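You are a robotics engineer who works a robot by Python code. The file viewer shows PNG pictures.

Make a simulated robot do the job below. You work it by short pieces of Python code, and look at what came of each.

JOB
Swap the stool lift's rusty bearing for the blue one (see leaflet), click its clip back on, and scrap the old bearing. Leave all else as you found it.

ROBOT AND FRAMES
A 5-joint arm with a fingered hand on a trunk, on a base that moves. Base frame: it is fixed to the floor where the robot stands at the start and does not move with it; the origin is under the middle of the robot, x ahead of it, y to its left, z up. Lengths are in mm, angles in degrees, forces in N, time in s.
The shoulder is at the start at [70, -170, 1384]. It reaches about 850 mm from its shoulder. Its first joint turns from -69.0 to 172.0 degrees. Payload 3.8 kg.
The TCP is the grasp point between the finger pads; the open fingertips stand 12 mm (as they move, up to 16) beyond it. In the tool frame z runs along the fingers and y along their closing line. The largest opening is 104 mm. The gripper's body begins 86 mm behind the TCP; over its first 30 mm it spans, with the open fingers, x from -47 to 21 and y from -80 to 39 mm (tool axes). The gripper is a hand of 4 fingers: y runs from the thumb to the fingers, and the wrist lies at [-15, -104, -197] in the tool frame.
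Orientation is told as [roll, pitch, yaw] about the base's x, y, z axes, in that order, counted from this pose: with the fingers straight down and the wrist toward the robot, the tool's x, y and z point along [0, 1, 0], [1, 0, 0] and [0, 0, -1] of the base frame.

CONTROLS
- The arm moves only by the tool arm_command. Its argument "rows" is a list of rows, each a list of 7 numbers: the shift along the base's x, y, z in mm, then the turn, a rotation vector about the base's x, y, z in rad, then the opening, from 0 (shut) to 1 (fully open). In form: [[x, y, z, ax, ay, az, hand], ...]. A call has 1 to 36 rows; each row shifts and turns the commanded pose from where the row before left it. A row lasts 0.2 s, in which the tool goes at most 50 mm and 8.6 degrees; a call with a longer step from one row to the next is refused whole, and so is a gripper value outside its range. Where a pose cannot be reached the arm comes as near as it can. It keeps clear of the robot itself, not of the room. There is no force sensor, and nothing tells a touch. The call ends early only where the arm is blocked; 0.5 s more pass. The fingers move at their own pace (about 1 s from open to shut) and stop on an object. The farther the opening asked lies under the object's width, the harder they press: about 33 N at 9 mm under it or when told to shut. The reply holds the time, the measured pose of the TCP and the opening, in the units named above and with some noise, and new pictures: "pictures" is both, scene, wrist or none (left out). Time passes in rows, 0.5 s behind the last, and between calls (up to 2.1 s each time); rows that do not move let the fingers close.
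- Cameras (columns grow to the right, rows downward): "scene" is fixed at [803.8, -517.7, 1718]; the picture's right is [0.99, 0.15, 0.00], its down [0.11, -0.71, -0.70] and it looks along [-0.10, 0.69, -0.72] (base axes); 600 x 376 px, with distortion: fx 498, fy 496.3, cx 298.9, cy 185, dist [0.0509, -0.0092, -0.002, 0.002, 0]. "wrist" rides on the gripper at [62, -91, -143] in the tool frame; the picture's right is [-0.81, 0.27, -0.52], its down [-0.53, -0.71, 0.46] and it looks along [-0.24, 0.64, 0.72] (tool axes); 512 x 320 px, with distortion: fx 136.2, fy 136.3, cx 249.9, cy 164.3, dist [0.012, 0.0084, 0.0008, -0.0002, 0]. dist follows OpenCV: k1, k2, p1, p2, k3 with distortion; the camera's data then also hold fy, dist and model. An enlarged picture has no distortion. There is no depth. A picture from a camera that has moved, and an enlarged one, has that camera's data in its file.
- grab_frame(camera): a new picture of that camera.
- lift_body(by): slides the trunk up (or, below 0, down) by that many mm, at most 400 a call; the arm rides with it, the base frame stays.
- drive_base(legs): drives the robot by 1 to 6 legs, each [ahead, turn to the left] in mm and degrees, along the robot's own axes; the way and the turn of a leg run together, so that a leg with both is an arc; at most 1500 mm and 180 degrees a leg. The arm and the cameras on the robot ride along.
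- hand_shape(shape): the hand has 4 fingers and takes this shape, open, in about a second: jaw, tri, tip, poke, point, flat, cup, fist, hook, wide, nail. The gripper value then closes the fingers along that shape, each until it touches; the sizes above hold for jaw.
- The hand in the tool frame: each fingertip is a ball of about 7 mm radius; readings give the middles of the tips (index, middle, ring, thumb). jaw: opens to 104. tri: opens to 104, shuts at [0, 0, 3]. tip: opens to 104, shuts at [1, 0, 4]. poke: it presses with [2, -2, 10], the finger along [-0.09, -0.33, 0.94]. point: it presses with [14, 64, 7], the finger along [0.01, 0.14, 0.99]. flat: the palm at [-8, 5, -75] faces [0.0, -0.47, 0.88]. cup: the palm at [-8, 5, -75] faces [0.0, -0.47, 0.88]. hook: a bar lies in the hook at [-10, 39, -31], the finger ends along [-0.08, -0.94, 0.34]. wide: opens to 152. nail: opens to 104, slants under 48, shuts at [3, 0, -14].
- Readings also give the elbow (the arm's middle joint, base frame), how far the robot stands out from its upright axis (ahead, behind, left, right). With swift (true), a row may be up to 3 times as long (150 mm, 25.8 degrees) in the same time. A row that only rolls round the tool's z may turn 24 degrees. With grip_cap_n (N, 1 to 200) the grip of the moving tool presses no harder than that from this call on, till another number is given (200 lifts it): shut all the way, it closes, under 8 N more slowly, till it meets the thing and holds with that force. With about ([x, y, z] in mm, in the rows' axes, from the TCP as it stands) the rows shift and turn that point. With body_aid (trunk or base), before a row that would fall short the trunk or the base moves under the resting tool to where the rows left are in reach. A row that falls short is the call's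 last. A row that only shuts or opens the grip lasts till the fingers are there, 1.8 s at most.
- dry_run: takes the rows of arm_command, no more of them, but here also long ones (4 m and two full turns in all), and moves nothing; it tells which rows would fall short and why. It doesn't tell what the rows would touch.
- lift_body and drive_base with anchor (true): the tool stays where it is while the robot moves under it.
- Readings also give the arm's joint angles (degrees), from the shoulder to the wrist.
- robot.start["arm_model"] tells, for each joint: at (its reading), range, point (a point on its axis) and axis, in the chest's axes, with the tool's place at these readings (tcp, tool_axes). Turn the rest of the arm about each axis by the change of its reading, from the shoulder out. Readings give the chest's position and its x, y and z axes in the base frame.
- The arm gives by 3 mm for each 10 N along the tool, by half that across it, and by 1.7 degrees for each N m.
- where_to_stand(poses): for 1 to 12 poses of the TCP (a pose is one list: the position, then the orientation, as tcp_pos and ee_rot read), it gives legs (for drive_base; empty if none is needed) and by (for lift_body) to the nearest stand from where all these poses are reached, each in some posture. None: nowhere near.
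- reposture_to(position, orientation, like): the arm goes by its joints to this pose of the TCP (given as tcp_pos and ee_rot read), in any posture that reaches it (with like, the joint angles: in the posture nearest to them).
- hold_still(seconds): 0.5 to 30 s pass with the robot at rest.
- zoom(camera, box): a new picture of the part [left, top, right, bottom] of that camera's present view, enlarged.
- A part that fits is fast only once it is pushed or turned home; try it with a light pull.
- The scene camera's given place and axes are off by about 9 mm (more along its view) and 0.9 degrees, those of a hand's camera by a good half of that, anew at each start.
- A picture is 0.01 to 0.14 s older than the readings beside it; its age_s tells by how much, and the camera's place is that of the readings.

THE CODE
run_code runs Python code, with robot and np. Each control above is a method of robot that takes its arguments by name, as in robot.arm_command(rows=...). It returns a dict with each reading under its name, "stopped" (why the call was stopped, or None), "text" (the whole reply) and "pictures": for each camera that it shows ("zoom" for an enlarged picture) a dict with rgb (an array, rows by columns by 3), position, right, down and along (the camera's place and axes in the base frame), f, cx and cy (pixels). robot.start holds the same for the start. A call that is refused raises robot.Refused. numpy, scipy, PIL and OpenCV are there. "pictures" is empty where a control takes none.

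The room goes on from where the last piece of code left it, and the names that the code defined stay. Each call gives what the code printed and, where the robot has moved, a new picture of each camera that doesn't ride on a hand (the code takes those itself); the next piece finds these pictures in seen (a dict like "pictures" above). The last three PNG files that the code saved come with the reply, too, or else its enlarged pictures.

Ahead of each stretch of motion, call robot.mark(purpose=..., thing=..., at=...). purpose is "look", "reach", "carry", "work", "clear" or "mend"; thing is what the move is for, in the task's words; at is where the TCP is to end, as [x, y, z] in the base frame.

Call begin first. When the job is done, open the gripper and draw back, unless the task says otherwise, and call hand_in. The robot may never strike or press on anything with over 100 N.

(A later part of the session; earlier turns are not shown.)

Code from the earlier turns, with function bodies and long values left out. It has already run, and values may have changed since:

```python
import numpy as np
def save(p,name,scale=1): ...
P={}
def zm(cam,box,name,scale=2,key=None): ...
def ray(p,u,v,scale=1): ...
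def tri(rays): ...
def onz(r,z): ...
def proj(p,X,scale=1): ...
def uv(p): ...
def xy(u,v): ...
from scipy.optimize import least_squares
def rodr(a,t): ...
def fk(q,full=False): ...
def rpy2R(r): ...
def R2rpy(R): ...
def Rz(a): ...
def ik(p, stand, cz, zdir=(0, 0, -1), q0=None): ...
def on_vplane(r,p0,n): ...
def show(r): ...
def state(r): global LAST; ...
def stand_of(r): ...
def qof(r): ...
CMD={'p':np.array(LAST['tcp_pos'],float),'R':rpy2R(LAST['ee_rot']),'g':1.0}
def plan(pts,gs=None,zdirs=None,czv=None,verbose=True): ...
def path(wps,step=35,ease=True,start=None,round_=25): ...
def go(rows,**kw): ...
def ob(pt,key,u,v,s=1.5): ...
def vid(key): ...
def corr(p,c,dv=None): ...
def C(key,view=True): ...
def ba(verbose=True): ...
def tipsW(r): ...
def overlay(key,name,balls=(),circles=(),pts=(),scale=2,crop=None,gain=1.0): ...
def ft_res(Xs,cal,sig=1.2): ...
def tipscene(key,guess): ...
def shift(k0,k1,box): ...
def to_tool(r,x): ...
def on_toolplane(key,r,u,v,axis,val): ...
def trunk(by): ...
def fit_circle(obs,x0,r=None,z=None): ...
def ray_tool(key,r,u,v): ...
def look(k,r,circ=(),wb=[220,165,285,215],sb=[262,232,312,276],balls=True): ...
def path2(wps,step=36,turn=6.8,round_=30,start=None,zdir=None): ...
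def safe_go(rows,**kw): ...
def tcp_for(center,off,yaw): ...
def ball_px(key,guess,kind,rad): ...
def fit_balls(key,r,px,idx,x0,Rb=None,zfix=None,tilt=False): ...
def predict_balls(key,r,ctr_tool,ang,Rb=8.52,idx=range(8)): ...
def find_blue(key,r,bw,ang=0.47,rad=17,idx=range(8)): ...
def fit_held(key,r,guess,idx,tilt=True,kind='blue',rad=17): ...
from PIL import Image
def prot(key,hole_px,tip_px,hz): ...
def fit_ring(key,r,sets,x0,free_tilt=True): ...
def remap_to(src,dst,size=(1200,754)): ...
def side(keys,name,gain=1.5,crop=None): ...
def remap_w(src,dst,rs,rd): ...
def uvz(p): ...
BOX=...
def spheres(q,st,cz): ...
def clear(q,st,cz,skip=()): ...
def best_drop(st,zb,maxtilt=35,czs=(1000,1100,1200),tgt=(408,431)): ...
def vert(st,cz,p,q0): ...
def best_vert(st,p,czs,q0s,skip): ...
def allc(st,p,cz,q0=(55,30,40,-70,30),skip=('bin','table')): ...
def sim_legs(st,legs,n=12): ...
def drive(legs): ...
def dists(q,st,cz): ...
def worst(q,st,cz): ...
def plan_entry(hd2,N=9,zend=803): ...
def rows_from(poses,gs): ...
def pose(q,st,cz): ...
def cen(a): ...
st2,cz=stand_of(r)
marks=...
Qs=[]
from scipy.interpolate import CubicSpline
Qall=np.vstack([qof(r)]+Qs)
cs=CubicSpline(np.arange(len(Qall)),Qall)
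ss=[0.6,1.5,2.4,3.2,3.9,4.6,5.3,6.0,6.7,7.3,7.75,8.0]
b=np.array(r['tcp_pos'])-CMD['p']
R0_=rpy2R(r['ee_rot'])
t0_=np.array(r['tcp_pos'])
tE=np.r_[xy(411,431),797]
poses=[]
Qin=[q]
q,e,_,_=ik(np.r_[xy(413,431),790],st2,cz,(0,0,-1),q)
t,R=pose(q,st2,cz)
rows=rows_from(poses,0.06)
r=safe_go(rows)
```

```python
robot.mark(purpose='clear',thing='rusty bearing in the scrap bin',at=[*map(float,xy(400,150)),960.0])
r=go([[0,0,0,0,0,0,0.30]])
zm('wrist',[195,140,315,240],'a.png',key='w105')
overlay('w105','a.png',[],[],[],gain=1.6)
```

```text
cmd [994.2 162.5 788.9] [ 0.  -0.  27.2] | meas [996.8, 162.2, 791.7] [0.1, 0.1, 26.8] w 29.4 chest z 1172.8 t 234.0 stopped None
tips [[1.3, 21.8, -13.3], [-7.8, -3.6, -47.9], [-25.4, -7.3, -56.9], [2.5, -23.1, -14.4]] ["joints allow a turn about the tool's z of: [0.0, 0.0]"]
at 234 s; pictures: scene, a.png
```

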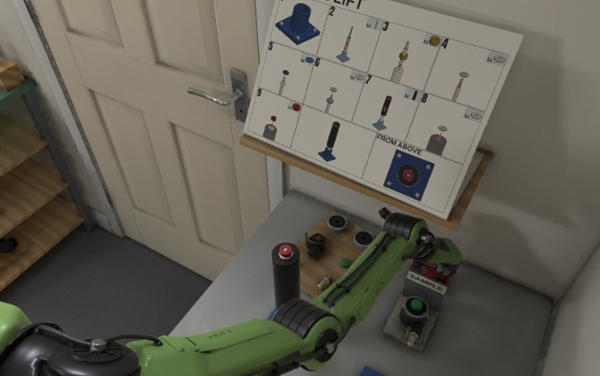

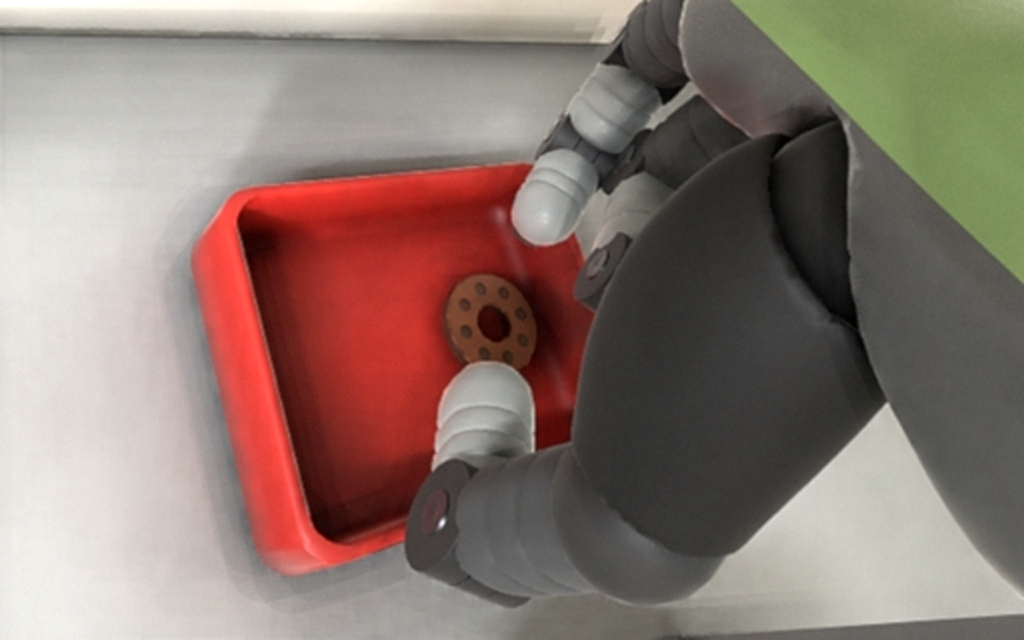

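```python
Qout=[Qin[-1],Qin[3],Qin[1]]+[cs(s) for s in (7.4,6.5,5.6,4.7,3.8,2.7,1.3)]
q=Qout[-1]; zd=pose(q,st2,cz)[1][:,2]
for p in [(392,278,942),(408,250,948),(422,226,953),(430,213,956),(433,208,957)]:
    q,e,_,_=ik(np.r_[xy(p[0],p[1]),p[2]],st2,cz,zd,q); Qout.append(q); print(q.round(),round(e,1),worst(q,st2,cz))
print(min(worst(a+(b_-a)*s,st2,cz) for a,b_ in zip(Qout[:-1],Qout[1:]) for s in (0.25,0.5,0.75,1)))
b=np.array(r['tcp_pos'])-CMD['p']; b[2]=1.0
poses=[(pose(q,st2,cz)[0]-b,pose(q,st2,cz)[1]) for q in Qout[1:]]
gs=[0.3]*9+[0.4,0.6,0.8,1.0,1.0]
rows=rows_from(poses,gs)
print(robot.dry_run(rows=rows)['text'])
```

```text
[  16.   48.  115. -106.   74.] 0.0 (43.3, 'shelf', 8)
[  16.   50.  117. -115.   84.] 2.8 (47.3, 'shelf', 17)
[  10.   54.  121. -115.   88.] 18.0 (47.0, 'lift', 19)
[   7.   56.  123. -115.   90.] 26.4 (46.6, 'lift', 19)
[   6.   57.  123. -115.   91.] 29.6 (46.7, 'lift', 19)
(13.0, 'bin', 4)
rows 14 max step 33.7 max turn 12.6
every row is in reach
fingertips at the last pose, as now bent (base frame): [[946.0, -42.0, 968.0], [909.0, -55.0, 989.0], [903.0, -73.0, 992.0], [904.0, -37.0, 953.0]]
at 234 s; pictures: scene
```

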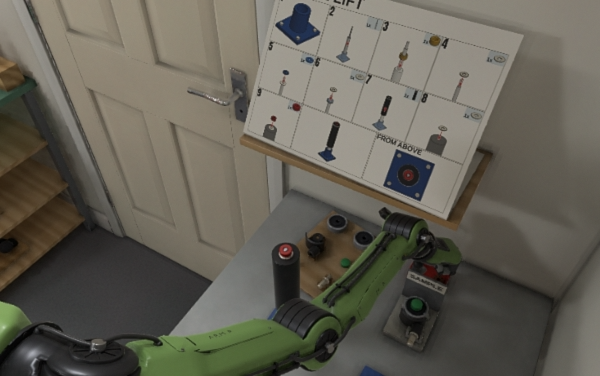

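```python
Qout=Qout[:10]; ql=Qout[-1]; print(ql.round())
def cst(x):
    D,t,R=dists(x,st2,cz); return np.r_[np.maximum(0,85-D).max(0),0.5*(x-ql),np.maximum(0,abs(x[3])-108)*5]
qe=least_squares(cst,ql,diff_step=1e-3).x; t,R=pose(qe,st2,cz); print(qe.round(),uvz(t),R2rpy(R).round(),[(k,float(v[0])) for k,v in sorted(clear(qe,st2,cz).items(),key=lambda kv:kv[1][0])[:4]])
Qo=Qout+[ql+(qe-ql)*s for s in (0.25,0.5,0.72,0.9,1.0)]
print([worst(q,st2,cz)[0] for q in Qo])
poses=[(pose(q,st2,cz)[0]-b,pose(q,st2,cz)[1]) for q in Qo[1:]]
gs=[0.3]*9+[0.4,0.58,0.76,0.92,1.0]
rows=rows_from(poses,gs)
print(robot.dry_run(rows=rows)['text'])
```

```text
[ 17.  45. 111. -96.  63.]
[   5.   63.  109. -108.   64.] [518.  216.4 942. ] [-20. -24.  13.] [('shelf', 83.1), ('sample', 83.9), ('lift', 84.8), ('brk2', 103.2)]
[10.0, 17.8, 21.8, 22.8, 22.3, 22.4, 27.1, 30.5, 29.1, 33.3, 40.7, 55.2, 66.9, 78.2, 83.1]
rows 14 max step 44.7 max turn 7.4
every row is in reach
fingertips at the last pose, as now bent (base frame): [[1028.0, -68.0, 962.0], [990.0, -74.0, 984.0], [986.0, -89.0, 995.0], [988.0, -77.0, 944.0]]
at 234 s; pictures: scene
```

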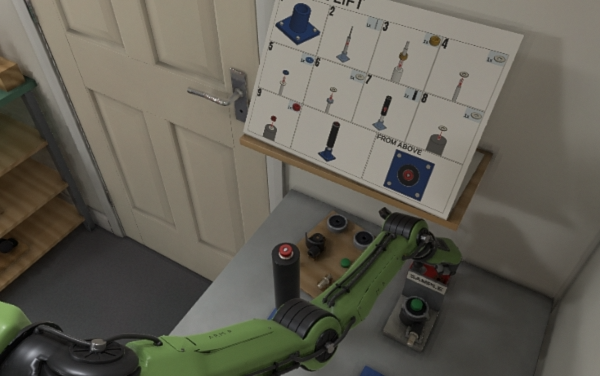

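```python
robot.mark(purpose='clear',thing='hand away from the scrap bin and the lift',at=[float(v) for v in t])
r=go(rows)
s=robot.grab_frame(camera='scene')['pictures']['scene']; P['s106']=s
side(['s0','s106'],'a.png',1.4,(440,330,1140,752))
zm('scene',[395,245,465,300],'x.png',key='s107'); zm('scene',[235,235,340,360],'x.png',key='s108'); zm('scene',[272,238,302,264],'x.png',key='s109')
side(['s107'],'b.png',1.7)
A=remap_to('s_top','s83'); B=remap_to('s109','s83')
Image.fromarray(np.clip(np.concatenate([A[80:754,130:1000],B[80:754,130:1000]],1)*1.6,0,255).astype(np.uint8)).save('c.png')
```

```text
cmd [1011.8  -76.1  941. ] [-19.5 -23.6  12.8] | meas [1014.6, -76.4, 943.7] [-19.6, -23.4, 12.7] w 94.0 chest z 1172.8 t 237.7 stopped None
tips [[0.2, 56.7, 2.5], [-7.4, -3.8, -46.7], [-25.1, -6.9, -54.7], [0.0, -58.5, 0.7]] ["joints allow a turn about the tool's z of: [0.0, 0.0]"]
at 240 s; pictures: scene, x.png, b.png, c.png
```

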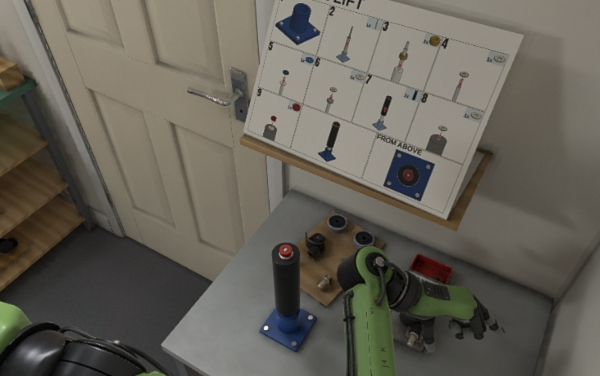

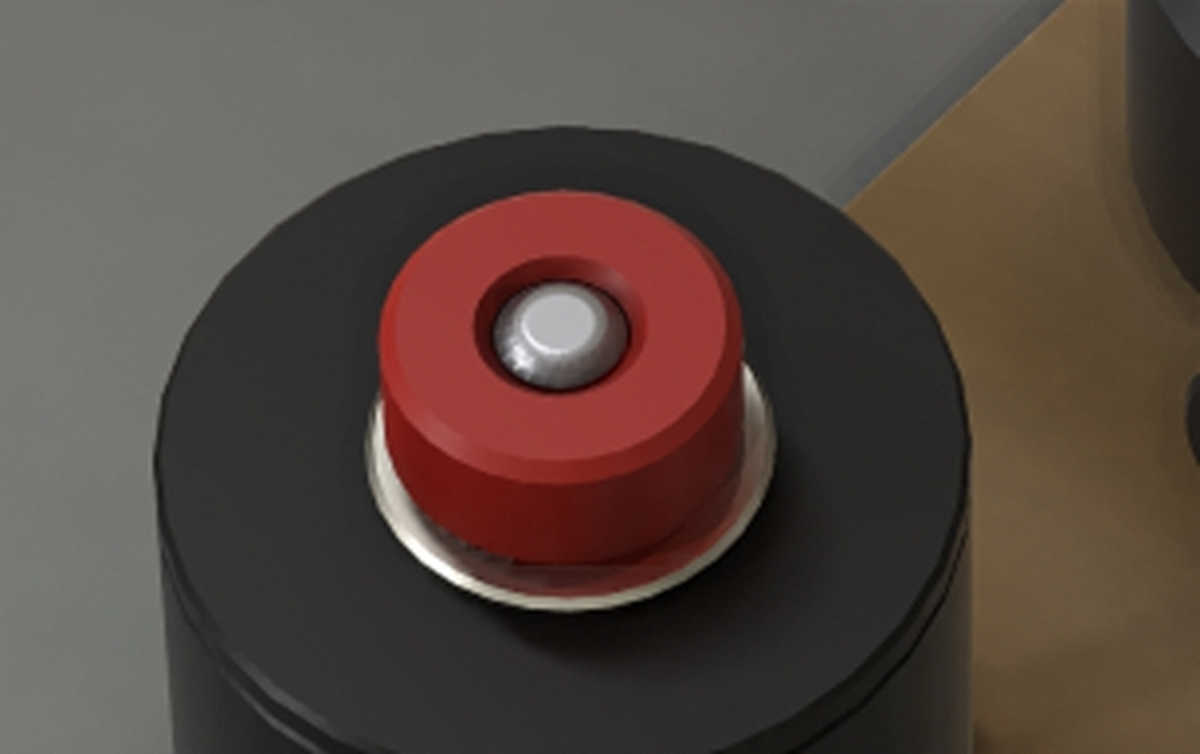

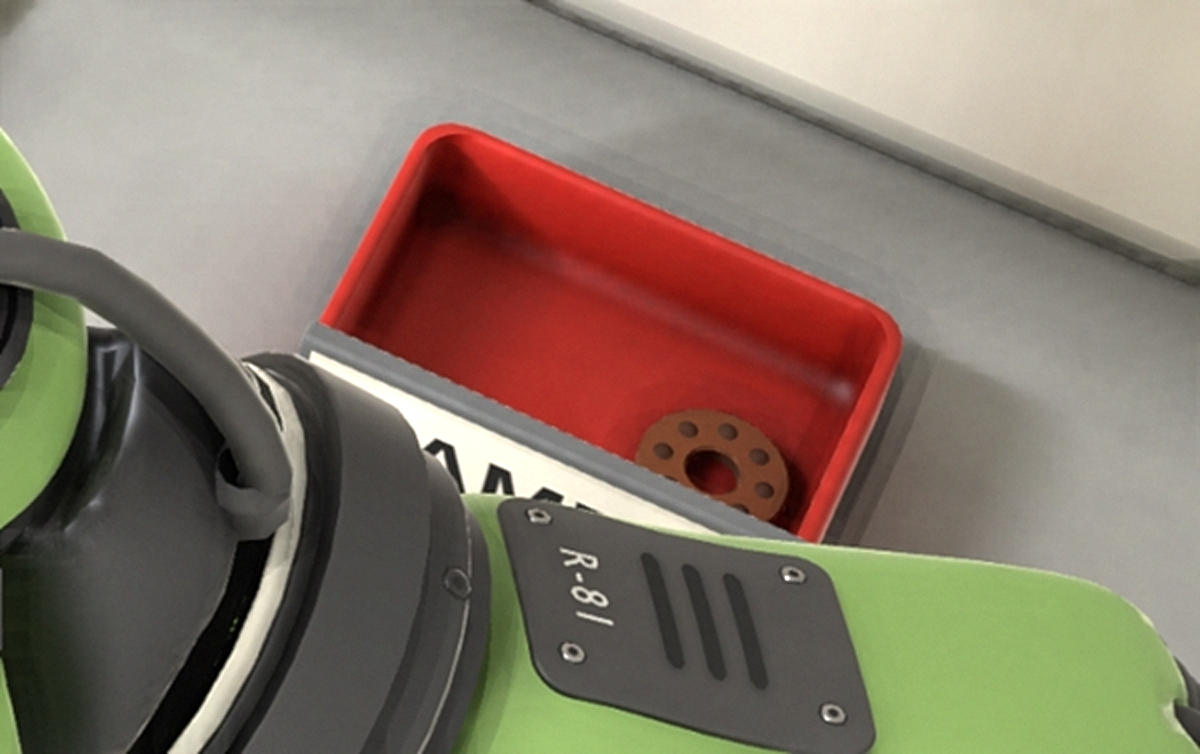

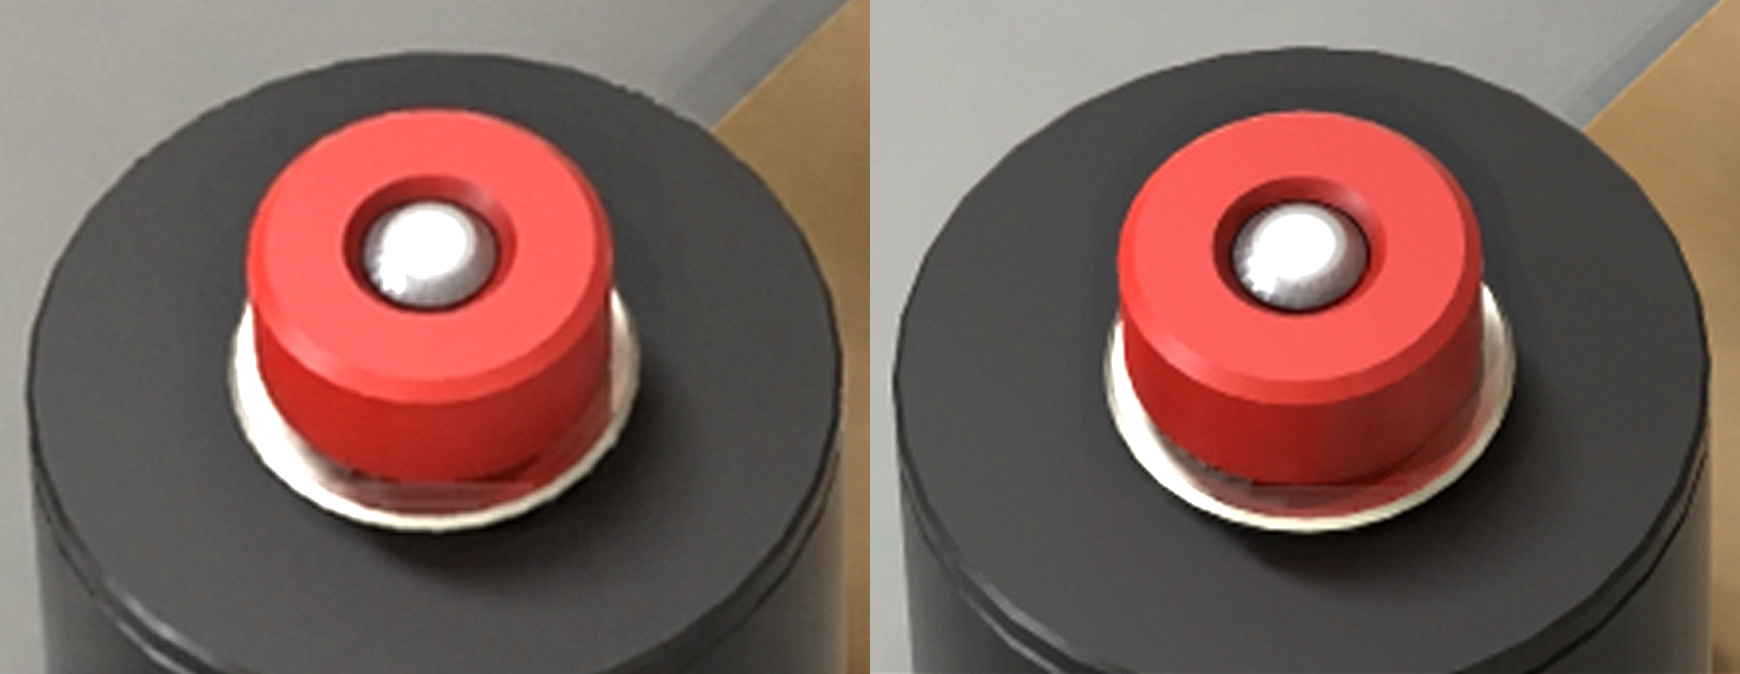

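View a.png

```text
The path a.png is not an absolute path, it should start with `/`. Maybe you meant /a.png?
```

```python
side(['s0','s106'],'d.png',1.4,(440,330,1140,752))
A=remap_to('s0','s108'); B=remap_to('s108','s108')
Image.fromarray(np.clip(np.concatenate([A[:,300:1000],B[:,300:1000]],1)*1.5,0,255).astype(np.uint8)).save('e.png')
```

```text
at 240 s; pictures: d.png, e.png
```

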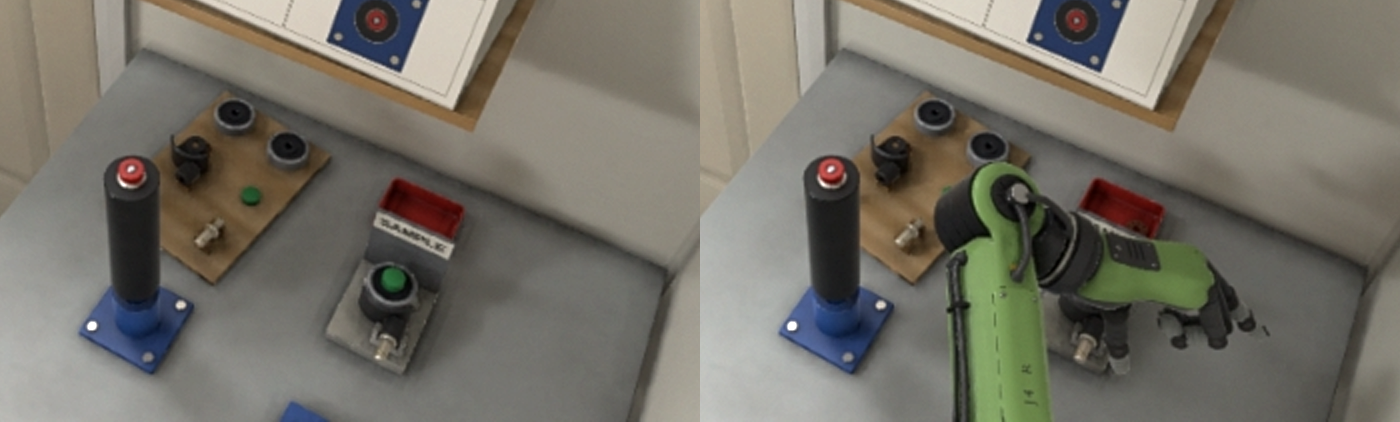

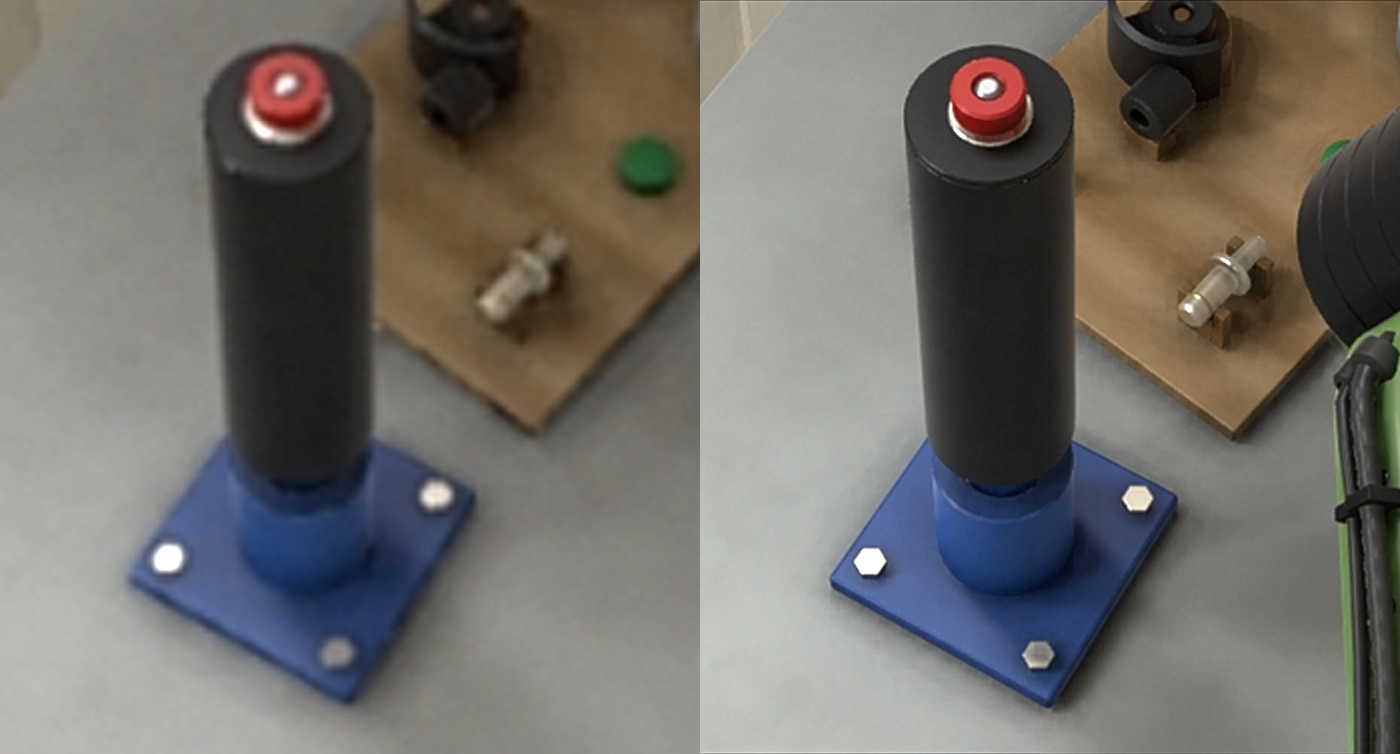

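Request:
hand_in()

```text
Handed in.
```

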